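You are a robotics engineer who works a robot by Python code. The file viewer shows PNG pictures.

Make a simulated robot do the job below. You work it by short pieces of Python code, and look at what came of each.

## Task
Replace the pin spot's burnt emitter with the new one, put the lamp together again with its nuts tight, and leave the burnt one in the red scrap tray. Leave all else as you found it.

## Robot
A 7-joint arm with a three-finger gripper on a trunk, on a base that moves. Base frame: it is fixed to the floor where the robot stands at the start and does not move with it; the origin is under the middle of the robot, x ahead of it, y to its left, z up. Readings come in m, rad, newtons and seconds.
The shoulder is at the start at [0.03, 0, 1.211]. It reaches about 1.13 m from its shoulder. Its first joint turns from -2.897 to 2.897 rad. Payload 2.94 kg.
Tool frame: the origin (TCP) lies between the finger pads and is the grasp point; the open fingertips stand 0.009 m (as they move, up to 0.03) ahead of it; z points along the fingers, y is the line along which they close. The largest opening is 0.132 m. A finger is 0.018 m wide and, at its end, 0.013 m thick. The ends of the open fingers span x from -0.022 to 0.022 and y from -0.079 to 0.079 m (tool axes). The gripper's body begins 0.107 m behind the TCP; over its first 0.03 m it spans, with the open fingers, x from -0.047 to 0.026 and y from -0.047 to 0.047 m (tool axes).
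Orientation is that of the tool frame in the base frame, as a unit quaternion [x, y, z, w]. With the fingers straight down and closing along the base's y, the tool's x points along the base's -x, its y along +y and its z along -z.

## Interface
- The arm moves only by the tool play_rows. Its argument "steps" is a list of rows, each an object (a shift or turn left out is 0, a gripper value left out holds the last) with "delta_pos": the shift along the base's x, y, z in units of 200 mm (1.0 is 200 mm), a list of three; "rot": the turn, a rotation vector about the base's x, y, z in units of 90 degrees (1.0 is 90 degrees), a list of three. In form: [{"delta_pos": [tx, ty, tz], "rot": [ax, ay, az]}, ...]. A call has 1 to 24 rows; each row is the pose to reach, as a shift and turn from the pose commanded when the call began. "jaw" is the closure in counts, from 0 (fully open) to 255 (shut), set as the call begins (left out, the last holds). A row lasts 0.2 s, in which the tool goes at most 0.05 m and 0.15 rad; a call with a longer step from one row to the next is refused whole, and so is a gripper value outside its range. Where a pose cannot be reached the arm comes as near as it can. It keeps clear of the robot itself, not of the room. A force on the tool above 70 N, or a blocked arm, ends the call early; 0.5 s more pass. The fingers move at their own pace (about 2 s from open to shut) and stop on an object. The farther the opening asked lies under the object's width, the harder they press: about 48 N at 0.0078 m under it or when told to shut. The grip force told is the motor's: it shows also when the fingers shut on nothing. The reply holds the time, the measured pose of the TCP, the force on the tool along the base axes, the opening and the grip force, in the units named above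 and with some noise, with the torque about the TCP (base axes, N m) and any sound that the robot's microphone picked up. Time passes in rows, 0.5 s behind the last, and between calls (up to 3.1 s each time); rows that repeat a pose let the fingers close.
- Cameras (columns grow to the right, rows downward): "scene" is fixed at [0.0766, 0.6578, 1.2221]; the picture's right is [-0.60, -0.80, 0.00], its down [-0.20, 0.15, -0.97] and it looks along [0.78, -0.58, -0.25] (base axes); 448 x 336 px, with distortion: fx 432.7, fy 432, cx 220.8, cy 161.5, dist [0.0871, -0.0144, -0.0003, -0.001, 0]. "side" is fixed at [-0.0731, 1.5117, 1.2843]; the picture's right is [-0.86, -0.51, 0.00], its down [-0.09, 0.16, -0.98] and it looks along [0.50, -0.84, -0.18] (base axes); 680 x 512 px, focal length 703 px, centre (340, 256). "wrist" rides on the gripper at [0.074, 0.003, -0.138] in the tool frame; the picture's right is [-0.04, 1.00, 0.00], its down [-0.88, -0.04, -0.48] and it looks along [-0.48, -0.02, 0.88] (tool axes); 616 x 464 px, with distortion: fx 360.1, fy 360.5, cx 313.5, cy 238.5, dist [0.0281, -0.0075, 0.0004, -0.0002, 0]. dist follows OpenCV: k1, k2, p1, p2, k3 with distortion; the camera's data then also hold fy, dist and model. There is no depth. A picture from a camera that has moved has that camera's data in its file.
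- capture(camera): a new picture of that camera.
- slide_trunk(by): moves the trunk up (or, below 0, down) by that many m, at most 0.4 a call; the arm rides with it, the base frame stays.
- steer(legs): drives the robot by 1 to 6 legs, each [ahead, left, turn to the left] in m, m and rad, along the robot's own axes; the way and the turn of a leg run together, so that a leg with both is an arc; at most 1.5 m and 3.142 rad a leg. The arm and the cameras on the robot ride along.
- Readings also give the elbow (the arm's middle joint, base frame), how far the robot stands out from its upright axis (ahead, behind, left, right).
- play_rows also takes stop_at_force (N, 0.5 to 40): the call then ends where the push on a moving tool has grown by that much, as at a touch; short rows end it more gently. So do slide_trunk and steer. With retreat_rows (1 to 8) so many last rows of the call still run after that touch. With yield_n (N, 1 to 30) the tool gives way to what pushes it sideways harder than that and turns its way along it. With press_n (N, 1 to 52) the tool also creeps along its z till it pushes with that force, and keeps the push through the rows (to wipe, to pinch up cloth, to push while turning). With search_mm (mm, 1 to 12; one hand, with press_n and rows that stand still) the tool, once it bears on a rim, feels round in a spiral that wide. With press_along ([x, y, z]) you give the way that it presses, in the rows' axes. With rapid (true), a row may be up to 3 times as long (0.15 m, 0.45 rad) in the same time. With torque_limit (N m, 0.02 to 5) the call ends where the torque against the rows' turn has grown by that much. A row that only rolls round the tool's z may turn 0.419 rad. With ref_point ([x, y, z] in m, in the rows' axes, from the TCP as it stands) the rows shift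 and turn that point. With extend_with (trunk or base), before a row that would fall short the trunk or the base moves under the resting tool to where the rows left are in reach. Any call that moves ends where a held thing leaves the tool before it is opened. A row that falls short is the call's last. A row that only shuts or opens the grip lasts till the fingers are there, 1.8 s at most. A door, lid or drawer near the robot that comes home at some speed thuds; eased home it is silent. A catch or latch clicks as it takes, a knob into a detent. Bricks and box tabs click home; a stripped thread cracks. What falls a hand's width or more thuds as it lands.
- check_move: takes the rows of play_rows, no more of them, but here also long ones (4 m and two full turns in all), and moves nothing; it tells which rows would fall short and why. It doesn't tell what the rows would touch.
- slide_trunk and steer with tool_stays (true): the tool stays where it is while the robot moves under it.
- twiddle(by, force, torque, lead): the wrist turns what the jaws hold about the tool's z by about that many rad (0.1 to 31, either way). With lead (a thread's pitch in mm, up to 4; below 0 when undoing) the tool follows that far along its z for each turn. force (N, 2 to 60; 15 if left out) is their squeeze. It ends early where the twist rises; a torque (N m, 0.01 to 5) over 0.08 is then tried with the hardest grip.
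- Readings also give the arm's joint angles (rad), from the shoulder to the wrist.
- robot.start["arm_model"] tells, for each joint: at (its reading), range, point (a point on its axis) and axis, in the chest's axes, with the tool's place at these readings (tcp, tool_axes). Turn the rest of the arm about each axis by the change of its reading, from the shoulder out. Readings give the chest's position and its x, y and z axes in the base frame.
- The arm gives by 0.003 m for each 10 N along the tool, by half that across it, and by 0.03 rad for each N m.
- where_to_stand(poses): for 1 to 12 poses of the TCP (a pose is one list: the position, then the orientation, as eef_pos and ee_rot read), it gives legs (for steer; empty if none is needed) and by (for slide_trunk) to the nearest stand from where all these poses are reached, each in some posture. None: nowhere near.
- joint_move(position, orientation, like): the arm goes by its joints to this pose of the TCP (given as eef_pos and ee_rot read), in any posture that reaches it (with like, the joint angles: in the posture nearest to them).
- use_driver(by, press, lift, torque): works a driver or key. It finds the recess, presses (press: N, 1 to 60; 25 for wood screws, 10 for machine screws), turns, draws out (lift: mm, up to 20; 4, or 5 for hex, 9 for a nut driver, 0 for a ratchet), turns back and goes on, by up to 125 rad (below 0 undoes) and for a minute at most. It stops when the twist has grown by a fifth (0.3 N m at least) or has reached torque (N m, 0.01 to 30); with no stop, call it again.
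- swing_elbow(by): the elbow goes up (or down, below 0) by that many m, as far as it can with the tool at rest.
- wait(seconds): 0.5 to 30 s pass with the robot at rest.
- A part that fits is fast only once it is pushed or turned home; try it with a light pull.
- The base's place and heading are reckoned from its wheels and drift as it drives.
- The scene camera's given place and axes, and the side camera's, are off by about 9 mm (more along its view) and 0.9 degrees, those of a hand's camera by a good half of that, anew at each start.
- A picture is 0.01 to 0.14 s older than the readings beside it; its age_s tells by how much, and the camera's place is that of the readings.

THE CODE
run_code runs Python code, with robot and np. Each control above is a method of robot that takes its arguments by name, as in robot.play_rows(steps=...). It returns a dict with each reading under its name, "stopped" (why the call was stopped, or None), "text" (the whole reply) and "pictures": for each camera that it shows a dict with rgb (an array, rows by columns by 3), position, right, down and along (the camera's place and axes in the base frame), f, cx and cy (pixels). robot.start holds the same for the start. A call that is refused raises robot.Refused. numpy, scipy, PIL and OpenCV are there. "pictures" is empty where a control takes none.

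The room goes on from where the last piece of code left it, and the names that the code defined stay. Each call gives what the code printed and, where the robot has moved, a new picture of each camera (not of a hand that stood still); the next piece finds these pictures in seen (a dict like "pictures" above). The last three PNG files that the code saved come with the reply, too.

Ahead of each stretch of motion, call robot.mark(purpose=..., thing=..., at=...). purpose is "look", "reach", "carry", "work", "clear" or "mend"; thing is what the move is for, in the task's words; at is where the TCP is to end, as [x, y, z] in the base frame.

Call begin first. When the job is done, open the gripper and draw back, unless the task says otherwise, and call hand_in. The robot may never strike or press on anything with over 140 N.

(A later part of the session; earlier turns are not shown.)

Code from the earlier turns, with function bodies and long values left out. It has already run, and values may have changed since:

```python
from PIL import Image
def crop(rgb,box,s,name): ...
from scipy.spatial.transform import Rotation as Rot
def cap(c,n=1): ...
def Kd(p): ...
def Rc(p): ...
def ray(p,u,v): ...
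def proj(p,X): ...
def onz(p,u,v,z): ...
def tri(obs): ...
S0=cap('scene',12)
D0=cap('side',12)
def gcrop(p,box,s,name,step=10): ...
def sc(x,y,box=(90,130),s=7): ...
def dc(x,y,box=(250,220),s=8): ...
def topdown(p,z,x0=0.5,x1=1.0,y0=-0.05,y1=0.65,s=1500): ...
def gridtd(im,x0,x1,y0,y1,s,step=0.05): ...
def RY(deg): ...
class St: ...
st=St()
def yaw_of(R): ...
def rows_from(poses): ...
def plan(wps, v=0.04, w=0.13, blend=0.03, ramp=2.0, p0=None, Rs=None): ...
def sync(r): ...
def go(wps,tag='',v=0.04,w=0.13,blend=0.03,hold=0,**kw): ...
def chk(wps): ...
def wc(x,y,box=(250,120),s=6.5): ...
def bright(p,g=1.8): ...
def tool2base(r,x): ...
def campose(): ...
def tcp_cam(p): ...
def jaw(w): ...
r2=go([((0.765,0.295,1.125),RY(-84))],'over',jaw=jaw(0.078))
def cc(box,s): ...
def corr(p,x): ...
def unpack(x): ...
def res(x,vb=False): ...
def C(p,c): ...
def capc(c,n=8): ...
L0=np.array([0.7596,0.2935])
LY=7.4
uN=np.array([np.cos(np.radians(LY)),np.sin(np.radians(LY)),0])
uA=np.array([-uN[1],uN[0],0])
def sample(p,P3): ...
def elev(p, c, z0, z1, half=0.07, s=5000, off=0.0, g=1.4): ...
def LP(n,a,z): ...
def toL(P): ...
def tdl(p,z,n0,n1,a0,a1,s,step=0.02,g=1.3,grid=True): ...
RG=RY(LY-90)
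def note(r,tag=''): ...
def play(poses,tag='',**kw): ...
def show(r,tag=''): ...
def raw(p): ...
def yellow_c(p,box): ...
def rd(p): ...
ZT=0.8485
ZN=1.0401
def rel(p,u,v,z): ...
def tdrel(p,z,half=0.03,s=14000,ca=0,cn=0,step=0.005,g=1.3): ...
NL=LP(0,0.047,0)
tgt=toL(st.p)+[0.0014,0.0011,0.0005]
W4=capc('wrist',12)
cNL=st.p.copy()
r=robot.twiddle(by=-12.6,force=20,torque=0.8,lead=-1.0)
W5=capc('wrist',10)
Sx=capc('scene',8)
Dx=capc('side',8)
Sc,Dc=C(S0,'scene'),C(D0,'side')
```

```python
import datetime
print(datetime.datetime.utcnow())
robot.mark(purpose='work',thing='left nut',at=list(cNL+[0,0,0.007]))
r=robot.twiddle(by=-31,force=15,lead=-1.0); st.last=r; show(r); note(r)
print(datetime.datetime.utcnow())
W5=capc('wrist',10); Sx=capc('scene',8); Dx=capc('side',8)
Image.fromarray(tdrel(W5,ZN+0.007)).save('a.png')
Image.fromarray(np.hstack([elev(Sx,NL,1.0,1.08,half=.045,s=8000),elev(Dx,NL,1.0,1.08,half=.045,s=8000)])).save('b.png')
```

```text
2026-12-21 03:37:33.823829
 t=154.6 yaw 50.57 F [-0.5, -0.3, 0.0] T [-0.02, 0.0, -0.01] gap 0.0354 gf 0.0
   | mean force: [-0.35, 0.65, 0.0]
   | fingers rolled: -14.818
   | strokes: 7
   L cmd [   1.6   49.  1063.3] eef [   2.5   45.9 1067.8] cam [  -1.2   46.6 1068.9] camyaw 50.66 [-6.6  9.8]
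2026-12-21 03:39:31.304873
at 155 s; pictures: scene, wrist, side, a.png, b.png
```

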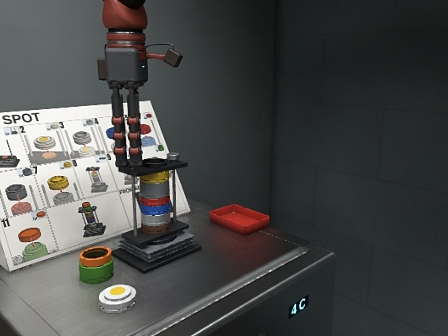

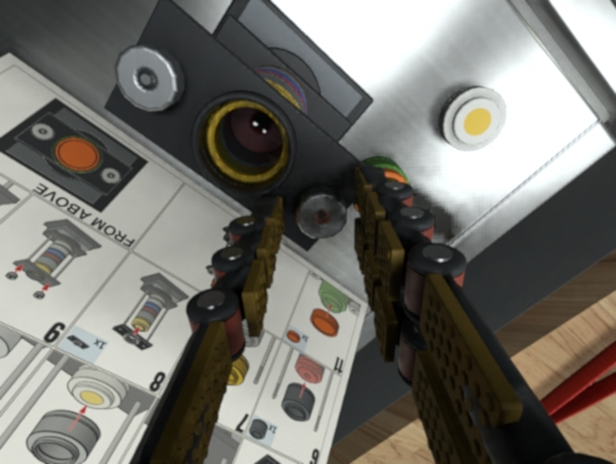

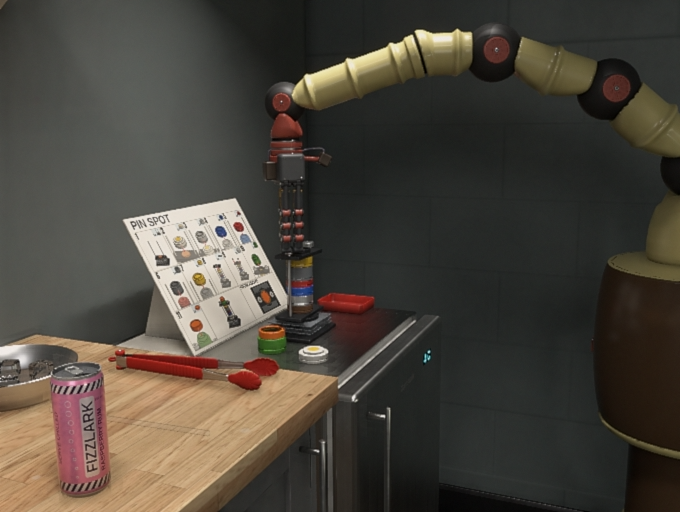

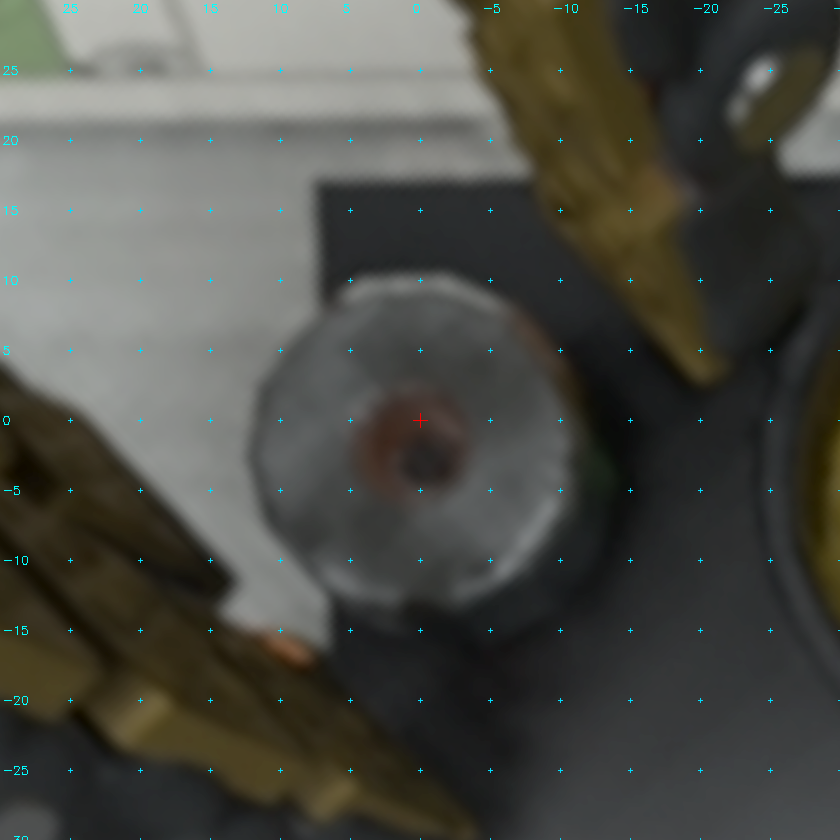

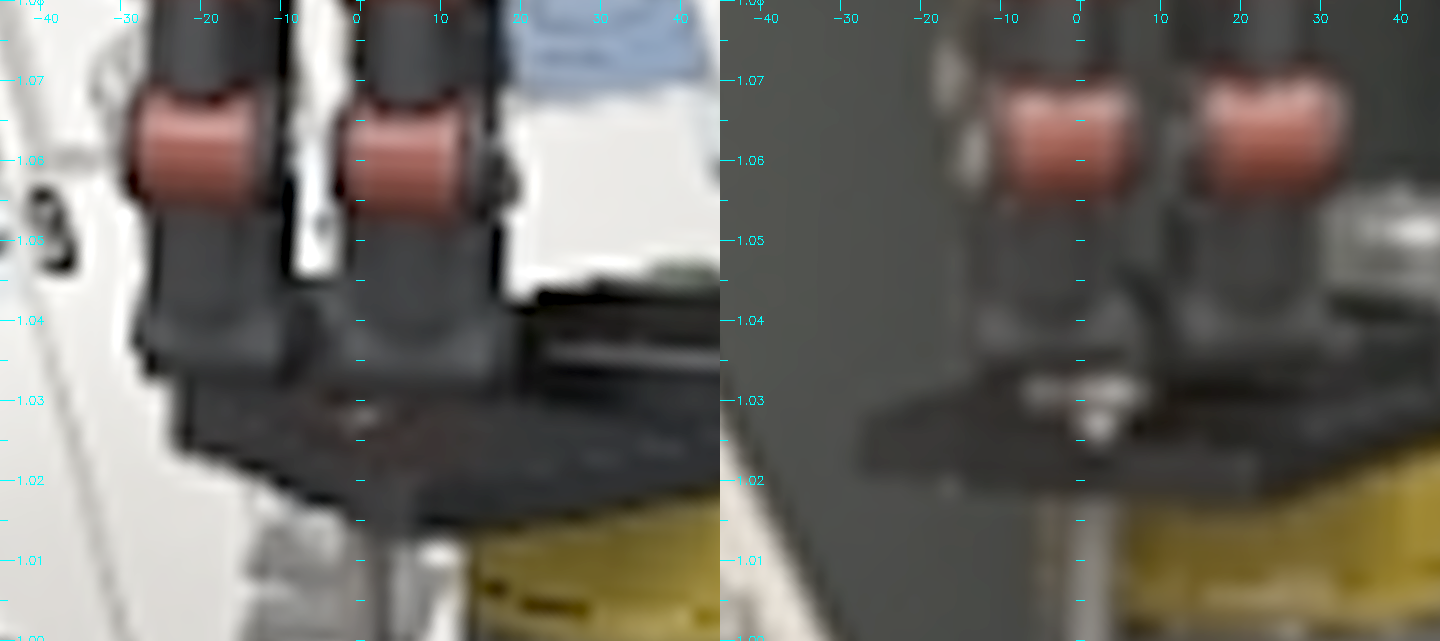

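```python
turnL=12.601+14.818
robot.mark(purpose='work',thing='left nut',at=list(cNL+[0,0,0.010]))
r=robot.twiddle(by=-31,force=15,lead=-1.25); st.last=r; show(r); note(r); print([k for k in r if k not in r2])
def nutlook(c,z):
    global W5,Sx,Dx
    W5=capc('wrist',10); Sx=capc('scene',8); Dx=capc('side',8)
    Image.fromarray(tdrel(W5,z)).save('a.png')
    Image.fromarray(np.hstack([elev(Sx,c,1.0,1.08,half=.045,s=8000),elev(Dx,c,1.0,1.08,half=.045,s=8000)])).save('b.png')
nutlook(NL,tcp_cam(campose())[0][2]-0.0232)
```

```text
t=162.9 yaw 170.71 F [-0.3, 0.1, -0.2] T [0.02, 0.02, 0.02] gap 0.023 gf 47.5
   | fingers rolled: -2.094
   | strokes: 2
   | stopped: it has come off its thread and is still held
   L cmd [   1.6   49.  1063.3] eef [   1.9   47.2 1073.6] cam [  -1.9   46.9 1072.9] camyaw 170.77 [-4.4  8.9]
['fingers rolled', 'strokes']
at 163 s; pictures: scene, wrist, side, a.png, b.png
```

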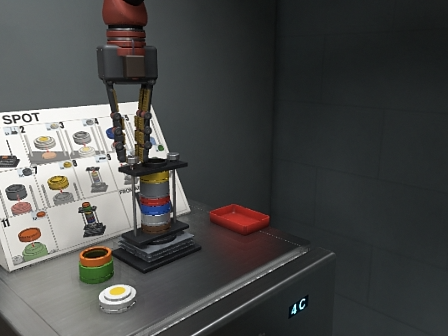

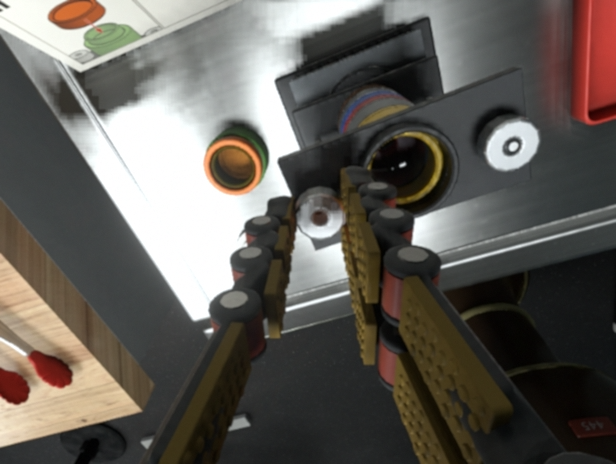

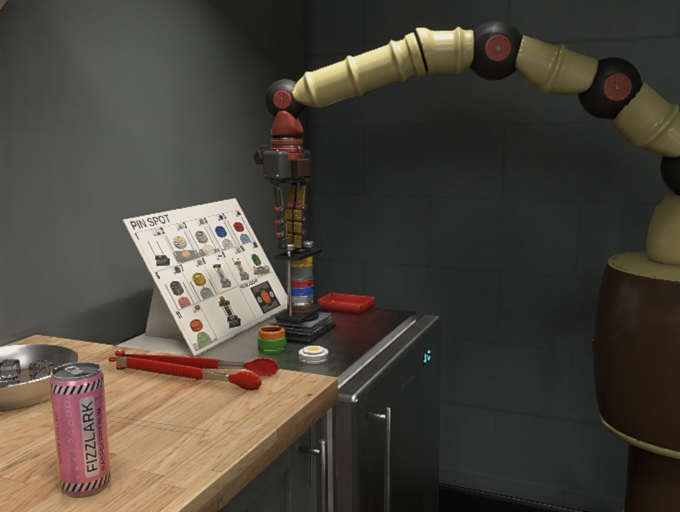

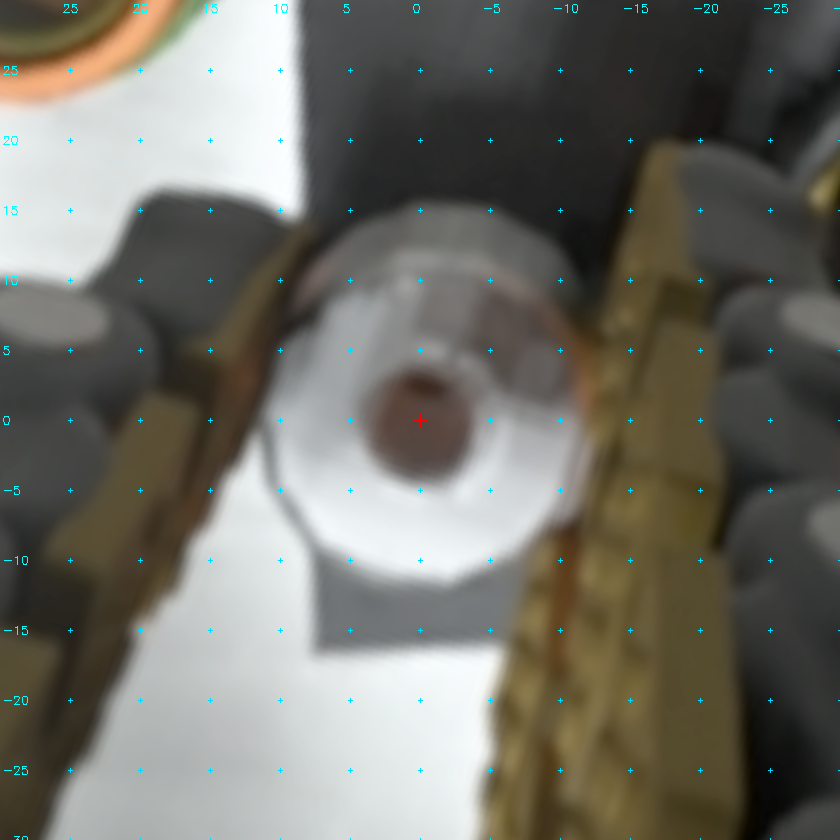

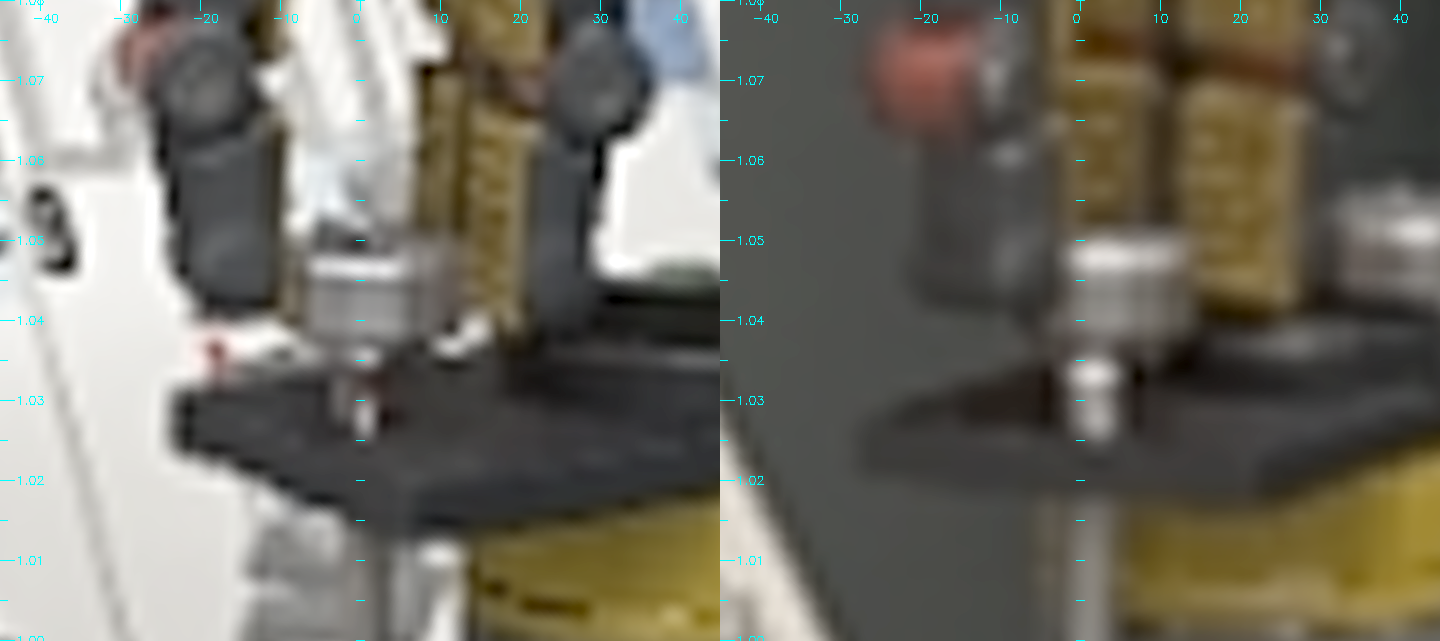

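```python
def resync(r):
    t,Rm=tcp_cam(campose()); e=np.array(r['eef_pos'])
    st.p=((e+0.00055*uN+0.00055*uA+[0,0,-0.0013])+(t+0.0021*uN+0.0011*uA+[0,0,-0.0005]))/2
    st.R=Rot.concatenate([Rm,Rot.from_quat(r['ee_rot'])]).mean()
resync(r); print(toL(st.p),yaw_of(st.R),st.R.apply([0,0,1]))
RH=RY(LY+90)
PNL=(-0.125,0.080)
p=toL(st.p); Rn=st.R
robot.mark(purpose='carry',thing='left nut',at=list(LP(*PNL,0.888)))
r=go([(LP(p[0],p[1],1.086),Rn,0.008),(LP(p[0],p[1],1.10),Rn,0.015),(LP(-0.11,0.076,1.09),RY(LY+125)),(LP(*PNL,0.95),RH),(LP(*PNL,0.897),RH,0.02)],'carry',v=0.035,blend=0.04); note(r)
W6=capc('wrist',8)
Sx=capc('scene',8); Dx=capc('side',8)
c=LP(*PNL,0)
Image.fromarray(np.hstack([elev(Sx,c,0.83,0.91,half=.045,s=8000),elev(Dx,c,0.83,0.91,half=.045,s=8000)])).save('b.png')
```

```text
[0.0013 0.0479 1.0723] 170.7413695872652 [-0.0028  0.0095 -1.    ]
carry t=166.7 yaw 97.62 F [0.3, -0.1, 0.5] T [-0.01, 0.05, 0.0] gap 0.023 gf 47.6
   L cmd [-125.   80.  897.] eef [-125.4   78.6  901. ] cam [-127.7   80.   899.9] camyaw 97.52 [-1.1  2.7]
at 167 s; pictures: scene, wrist, side, b.png
```

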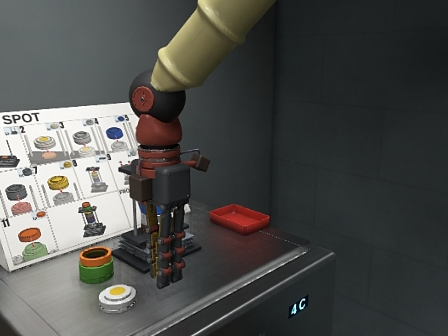

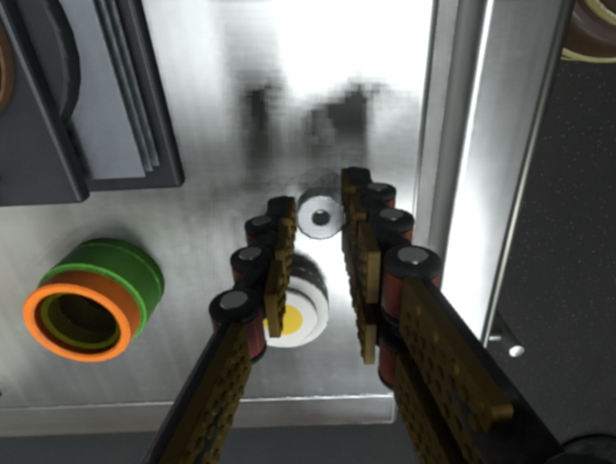

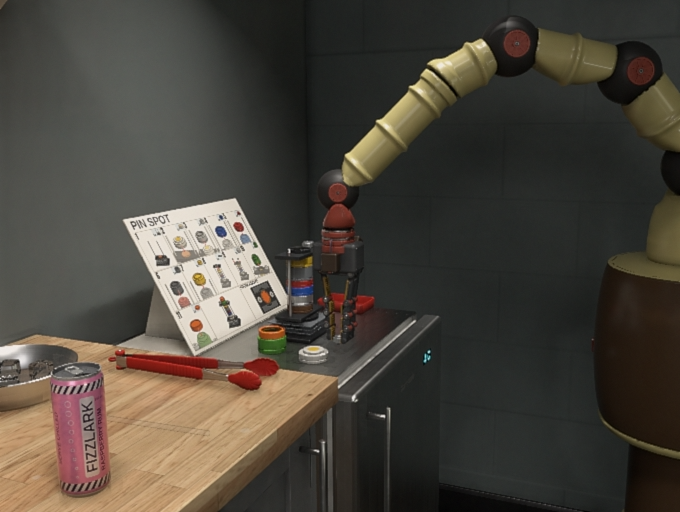

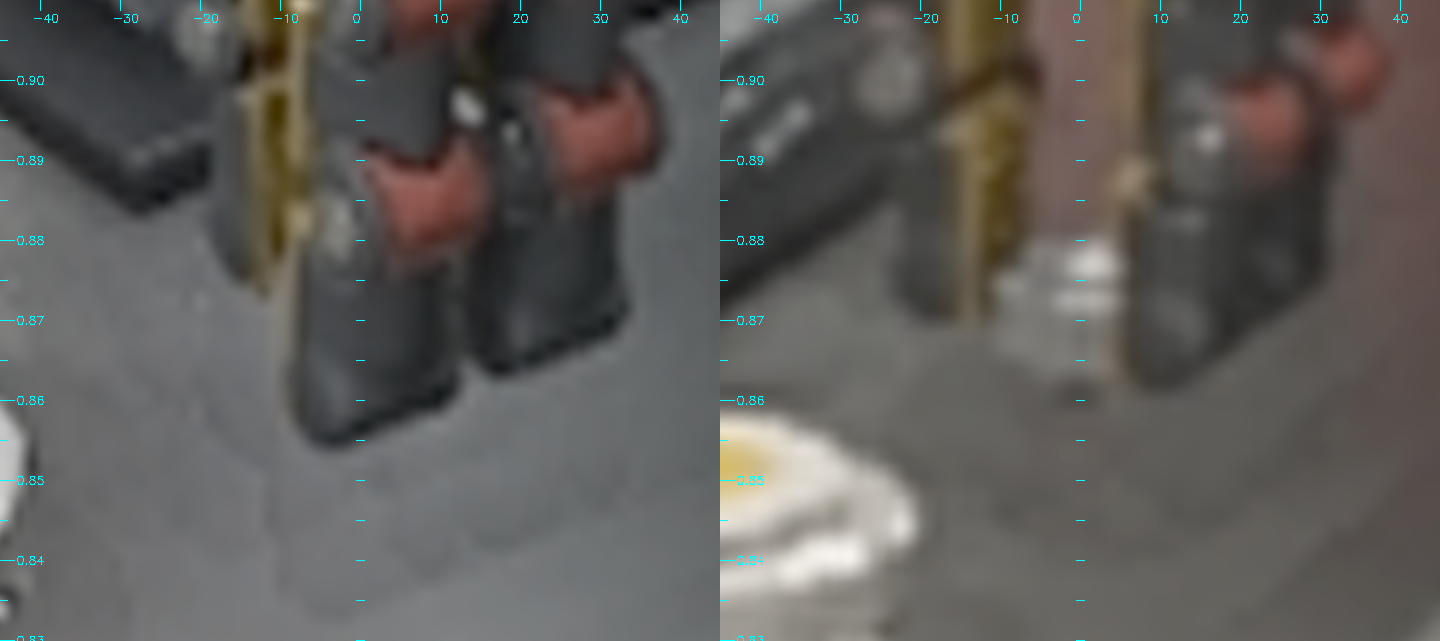

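```python
r=go([(LP(*PNL,0.879),RH)],'touch',v=0.0025,stop_at_force=2.5); note(r)
zNL=st.p[2]; WNL=capc('wrist',8)
assert r['stopped']
robot.mark(purpose='clear',thing='left nut',at=list(LP(*PNL,0.95)))
r=play([(st.p,st.R)],'open',jaw=jaw(0.038)); note(r)
WNLo=capc('wrist',8)
NR=LP(-0.0005,-0.0464,0)
R7=RY(LY)
robot.mark(purpose='reach',thing='right nut',at=list(LP(0.0015,-0.0453,1.085)))
r=go([(LP(*PNL,0.93),RH,0.02),(LP(-0.115,0.06,1.095),RY(LY+50)),(LP(0.0015,-0.0453,1.102),R7,0.03),(LP(0.0015,-0.0453,1.085),R7,0.012)],'to nut',blend=0.035,hold=1); note(r)
W7=capc('wrist',12)
Image.fromarray(tdrel(W7,ZN)).save('a.png')
```

```text
touch t=168.9 yaw 97.70 F [-0.4, 0.3, 0.7] T [-0.02, -0.02, 0.02] gap 0.023 gf 48.4
   | stopped in row 8: the force on the tool changed by as much as was asked; the commanded pose now lies on the row's line, as far along as the tool got
   L cmd [-125.    80.   886.9] eef [-127.4   78.4  887. ] cam [-129.5   79.   886.9] camyaw 97.51 [-2.9  2.1]
open t=169.7 yaw 97.70 F [0.1, 0.4, -0.3] T [0.0, -0.01, 0.0] gap 0.0381 gf 0.7
   | mean force: [0.07, 0.0, 0.24]
   L cmd [-125.    80.   886.9] eef [-125.9   80.5  886.7] cam [-129.3   79.7  885.6] camyaw 97.67 [-4.1  2.8]
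to nut t=173.7 yaw 7.57 F [-0.2, 0.2, 0.3] T [0.01, -0.01, 0.03] gap 0.0381 gf 0.1
   L cmd [   1.5  -45.3 1085. ] eef [   0.3  -45.9 1084.6] cam [  -0.3  -45.5 1082.8] camyaw 7.66 [-2.2 -0.4]
at 174 s; pictures: scene, wrist, side, a.png
```

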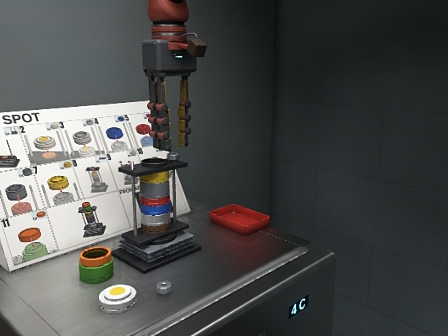

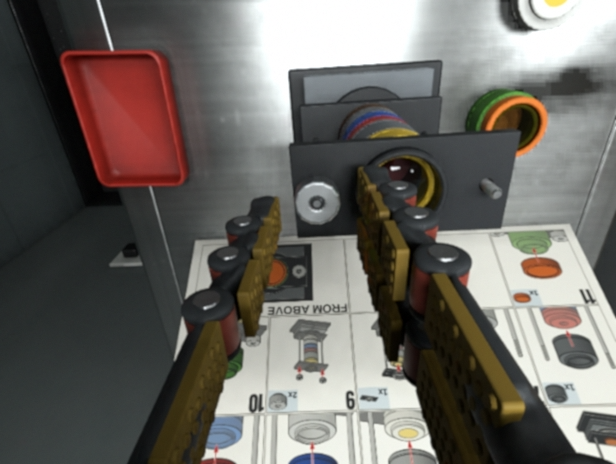

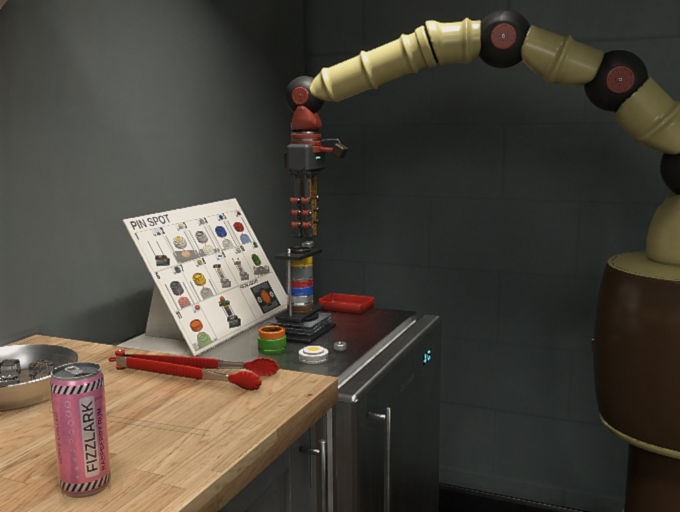

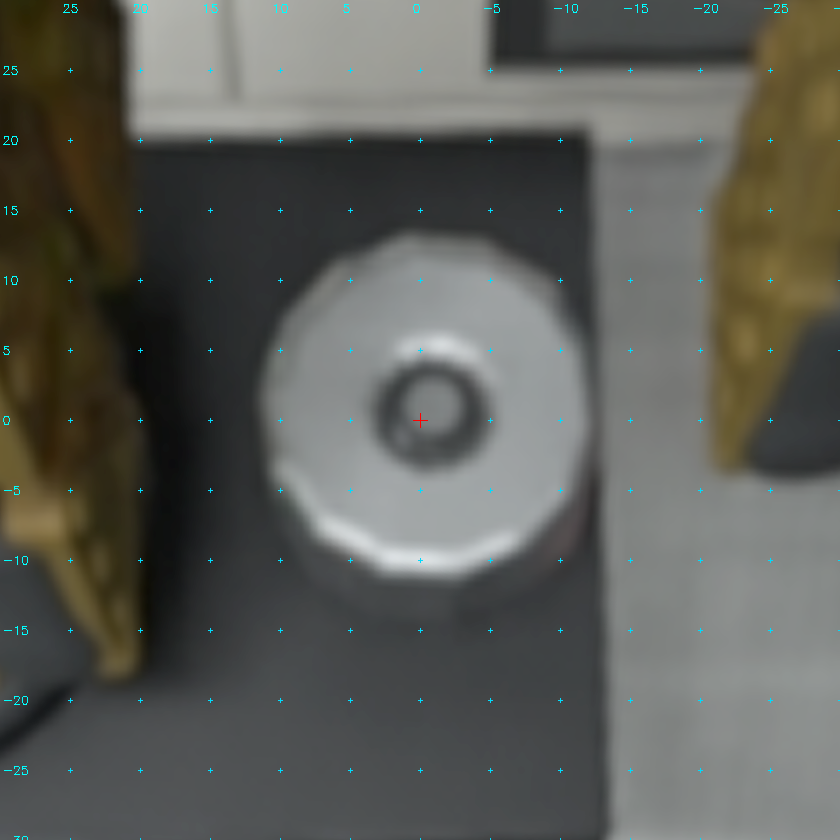

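```python
tgt=toL(st.p)+[0.0007,-0.0006,0]; tgt[2]=1.0645
robot.mark(purpose='reach',thing='right nut',at=list(LP(*tgt)))
r=go([(LP(*tgt),R7)],'down',v=0.005,stop_at_force=4); note(r)
r=play([(st.p,st.R)],'grip',jaw=jaw(0.020)); note(r)
nutlook(NR,ZN)
```

```text
down t=175.7 yaw 7.68 F [-0.7, 0.9, 0.7] T [0.06, 0.02, 0.03] gap 0.0381 gf 0.2
   | stopped in row 7: the force on the tool changed by as much as was asked; the commanded pose now lies on the row's line, as far along as the tool got
   L cmd [   2.2  -45.9 1064.7] eef [   1.5  -47.4 1065. ] cam [  -0.7  -46.4 1064.3] camyaw 7.64 [-5.  1.]
grip t=176.8 yaw 7.68 F [-0.9, -0.4, -0.4] T [-0.01, 0.0, -0.02] gap 0.0235 gf 13.6
   | mean force: [-0.03, -0.47, 0.65]
   L cmd [   2.2  -45.9 1064.7] eef [   1.7  -47.6 1064.8] cam [  -0.3  -45.1 1065.1] camyaw 7.64 [-5.4 -1.6]
at 177 s; pictures: scene, wrist, side, a.png, b.png
```

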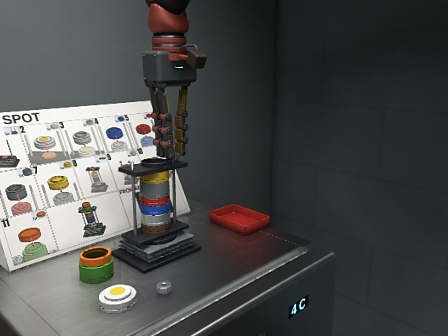

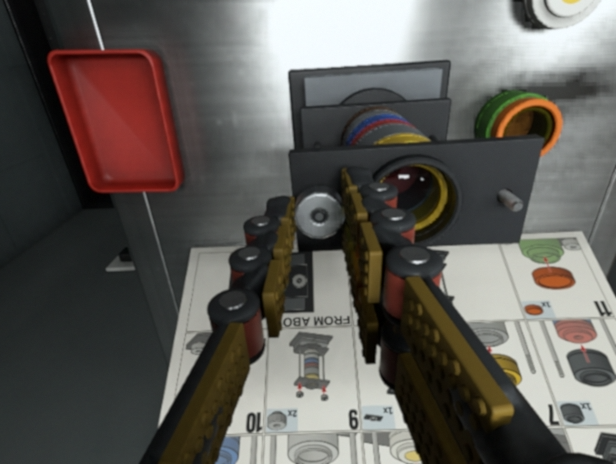

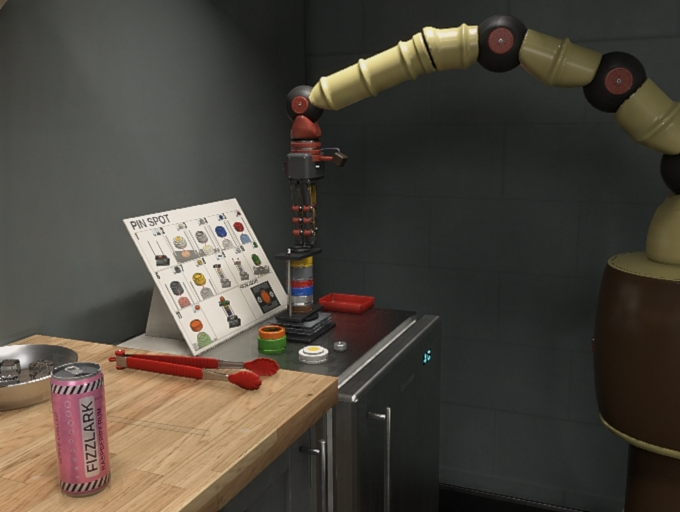

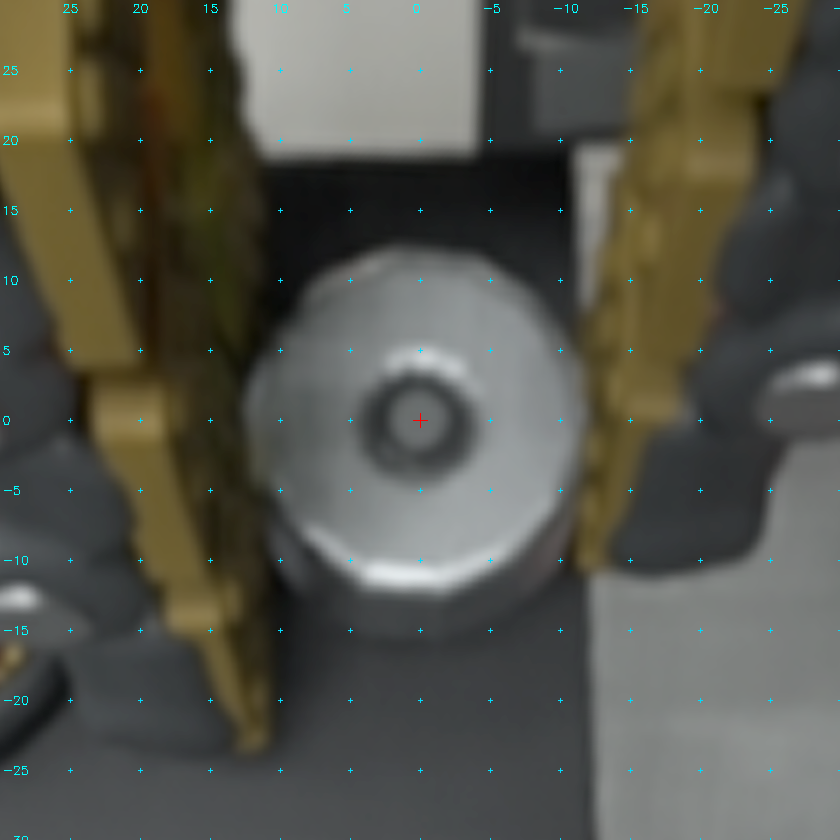

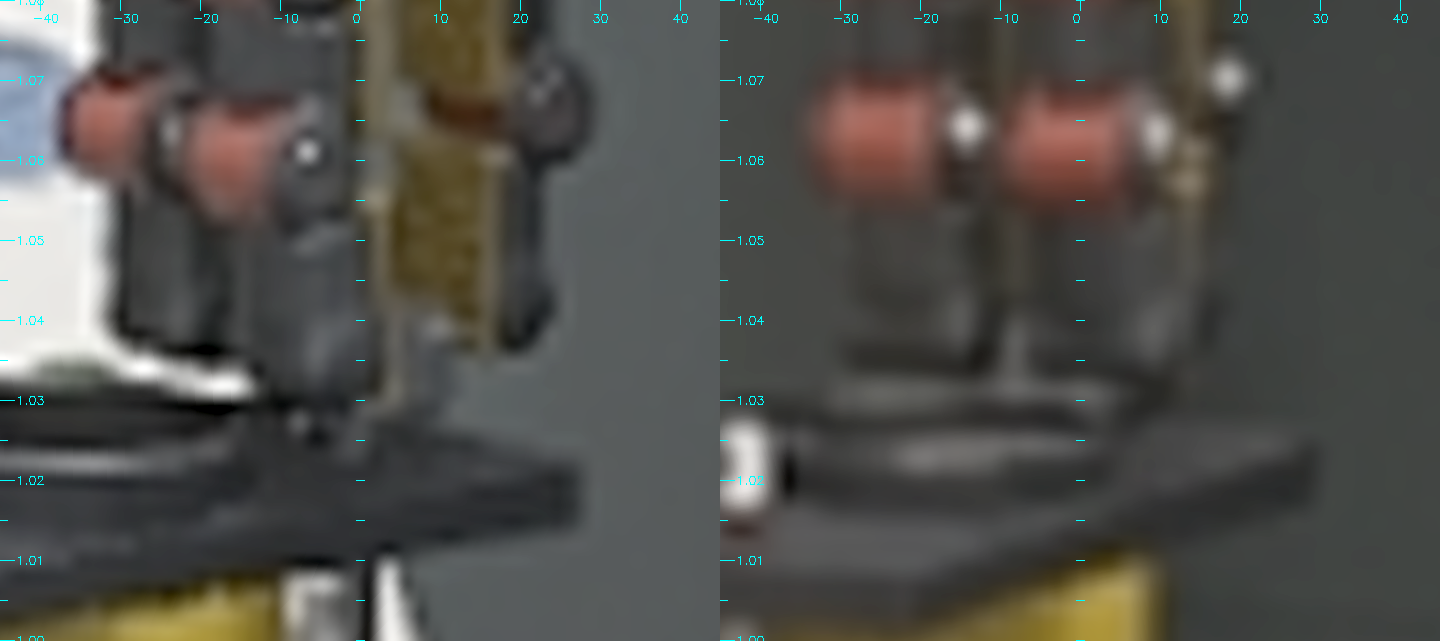

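```python
cNR=st.p.copy(); turnL+=2.094
robot.mark(purpose='work',thing='right nut',at=list(cNR+[0,0,0.006]))
r=robot.twiddle(by=-31,force=20,torque=0.8,lead=-1.25); st.last=r; show(r); note(r); turnR=-r['fingers rolled']
nutlook(NR,tcp_cam(campose())[0][2]-0.0245)
```

```text
t=249.8 yaw 167.60 F [0.8, -0.3, 0.0] T [0.01, 0.0, 0.02] gap 0.035 gf 0.0
   | mean force: [-0.01, 0.25, 0.0]
   | fingers rolled: -18.5
   | strokes: 7
   L cmd [   2.2  -45.9 1064.7] eef [   2.3  -46.7 1068.8] cam [   0.3  -47.1 1068. ] camyaw 167.52 [7.3 1.3]
at 250 s; pictures: scene, wrist, side, a.png, b.png
```

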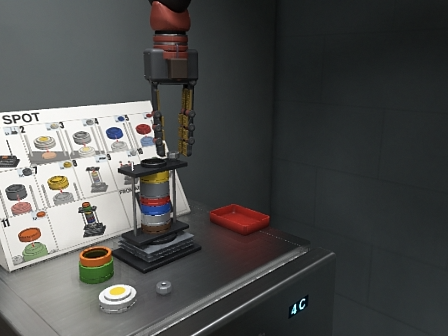

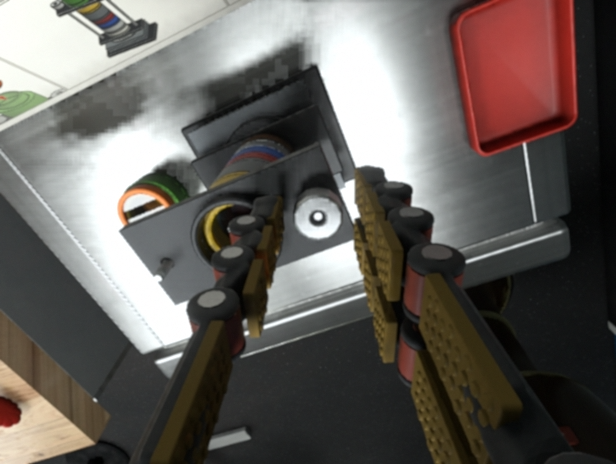

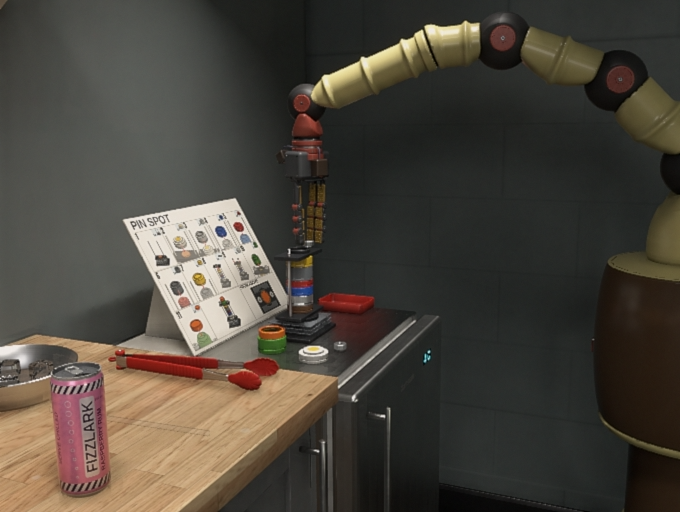

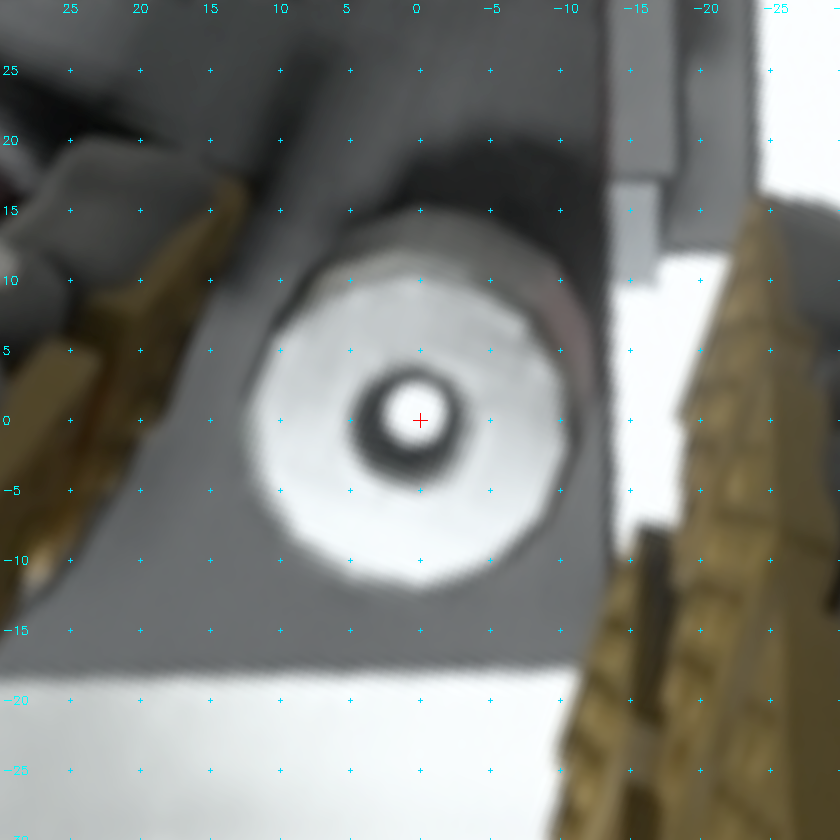

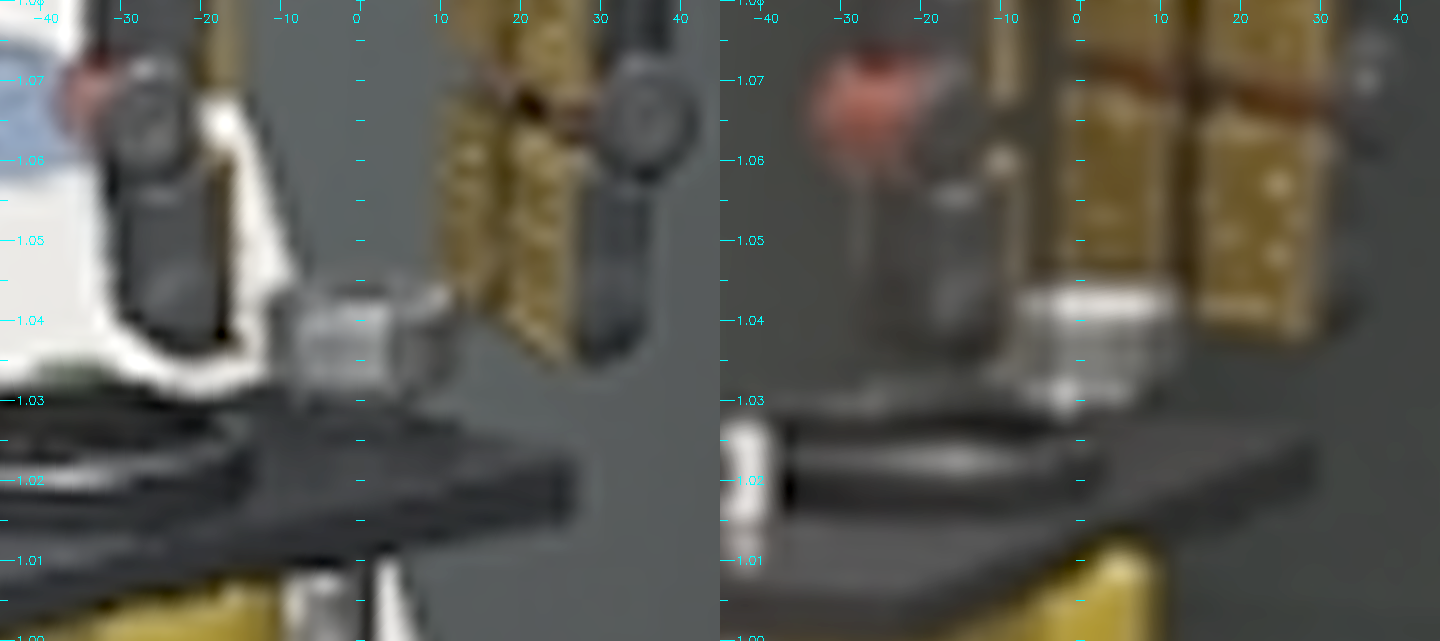

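```python
r=robot.twiddle(by=-31,force=15,lead=-1.25); st.last=r; show(r); note(r); turnR+=-r['fingers rolled']; print(turnL,turnR)
nutlook(NR,tcp_cam(campose())[0][2]-0.0245)
```

```text
t=291.7 yaw 167.71 F [-0.6, -0.2, 0.0] T [0.0, -0.03, 0.02] gap 0.0228 gf 48.1
   | fingers rolled: -9.425
   | strokes: 4
   | stopped: it has come off its thread and is still held
   L cmd [   2.2  -45.9 1064.7] eef [  -0.   -46.8 1076. ] cam [  -2.5  -46.7 1074.4] camyaw 167.60 [2.3 5.2]
29.513 27.925
at 292 s; pictures: scene, wrist, side, a.png, b.png
```

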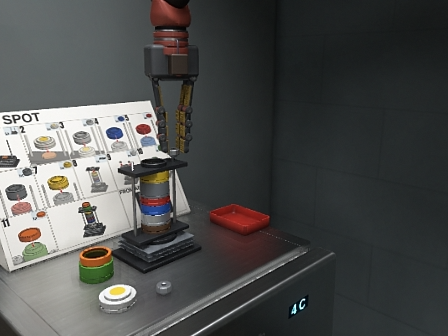

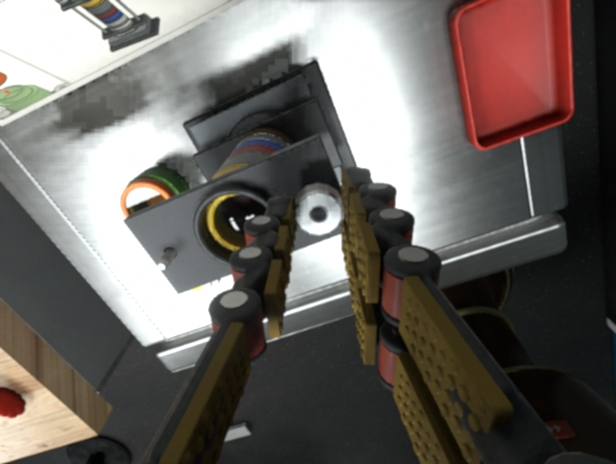

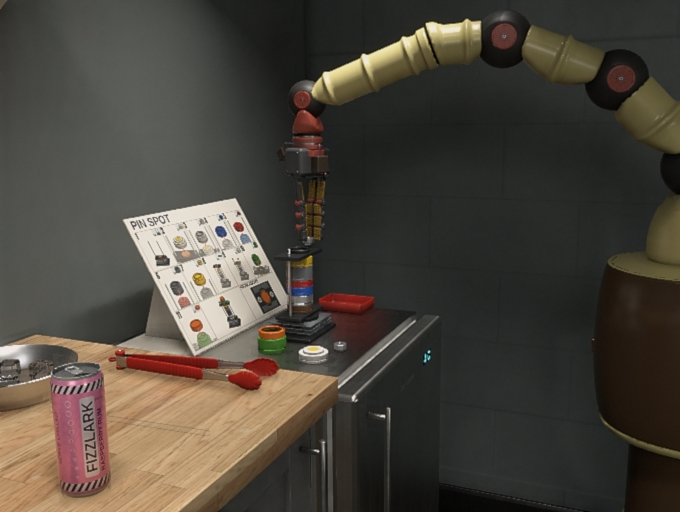

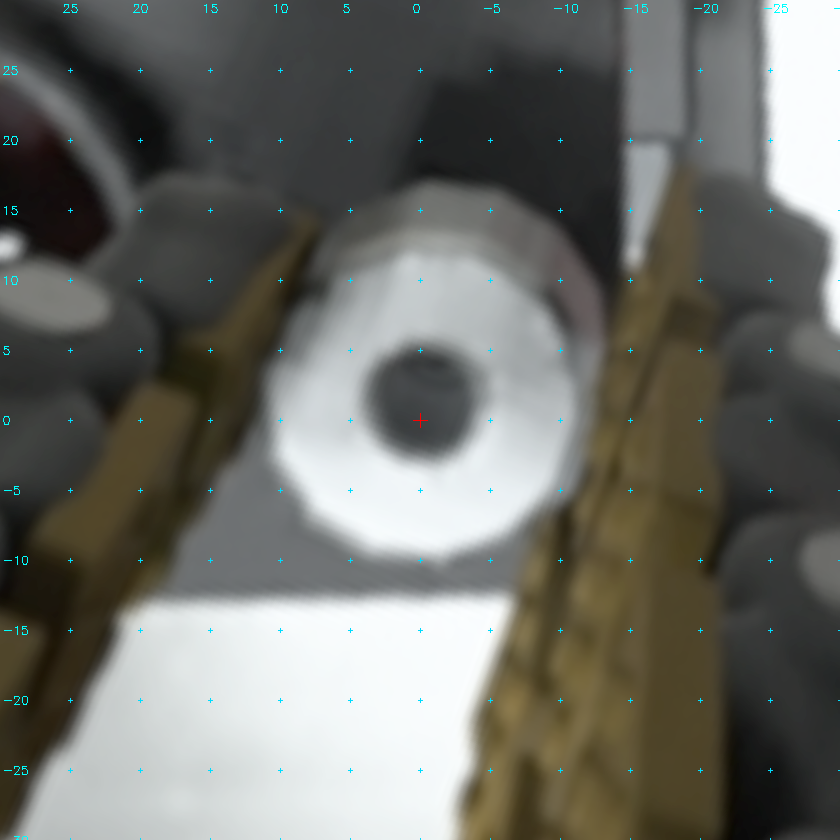

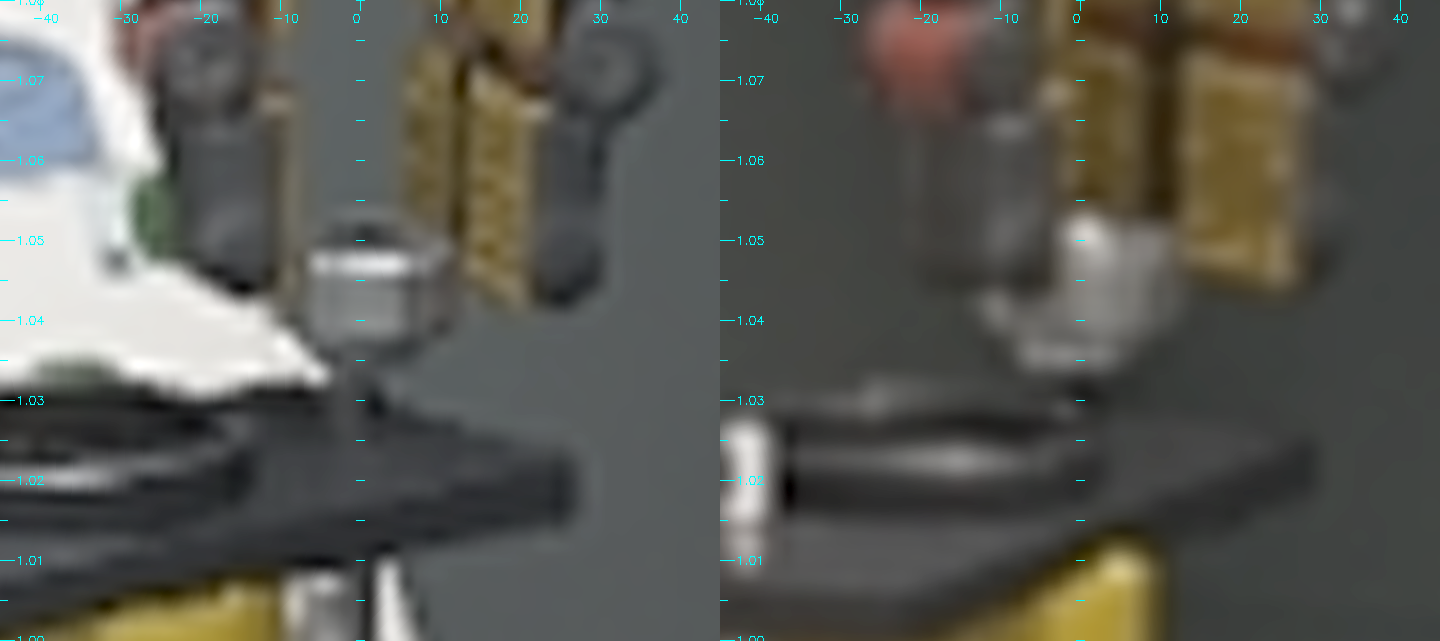

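```python
resync(r); print(toL(st.p),yaw_of(st.R),st.R.apply([0,0,1]))
PNR=(-0.125,0.035)
p=toL(st.p); Rn=st.R
robot.mark(purpose='carry',thing='right nut',at=list(LP(*PNR,0.889)))
r=go([(LP(p[0],p[1],1.088),Rn,0.008),(LP(p[0],p[1],1.102),Rn,0.015),(LP(-0.11,0.025,1.09),RY(LY+125)),(LP(*PNR,0.95),RH),(LP(*PNR,0.895),RH,0.02)],'carry',v=0.035,blend=0.04); note(r)
r=go([(LP(*PNR,0.881),RH)],'touch',v=0.0025,stop_at_force=2.5); note(r)
zNR=st.p[2]; WNR=capc('wrist',8)
Sx=capc('scene',8); Dx=capc('side',8)
c=LP(*PNR,0)
Image.fromarray(np.hstack([elev(Sx,c,0.83,0.91,half=.045,s=8000),elev(Dx,c,0.83,0.91,half=.045,s=8000)])).save('b.png')
Image.fromarray(tdrel(WNR,ZT+0.0148)).save('a.png')
```

```text
[ 0.     -0.0459  1.0743] 167.65481866165948 [ 0.0026  0.0065 -1.    ]
carry t=295.6 yaw 97.62 F [0.0, 0.0, -0.3] T [-0.01, 0.0, -0.03] gap 0.0228 gf 48.2
   L cmd [-125.   35.  895.] eef [-125.    36.1  897.5] cam [-127.7   35.3  895.8] camyaw 97.63 [-6.6 -2.3]
touch t=297.3 yaw 97.62 F [-0.7, -0.4, 0.7] T [-0.04, 0.0, 0.02] gap 0.0228 gf 48.4
   | stopped in row 6: the force on the tool changed by as much as was asked; the commanded pose now lies on the row's line, as far along as the tool got
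   L cmd [-125.    35.   889.2] eef [-124.7   34.8  890.8] cam [-126.9   33.7  887.6] camyaw 97.57 [-7.4 -1.2]
at 297 s; pictures: scene, wrist, side, b.png, a.png
```

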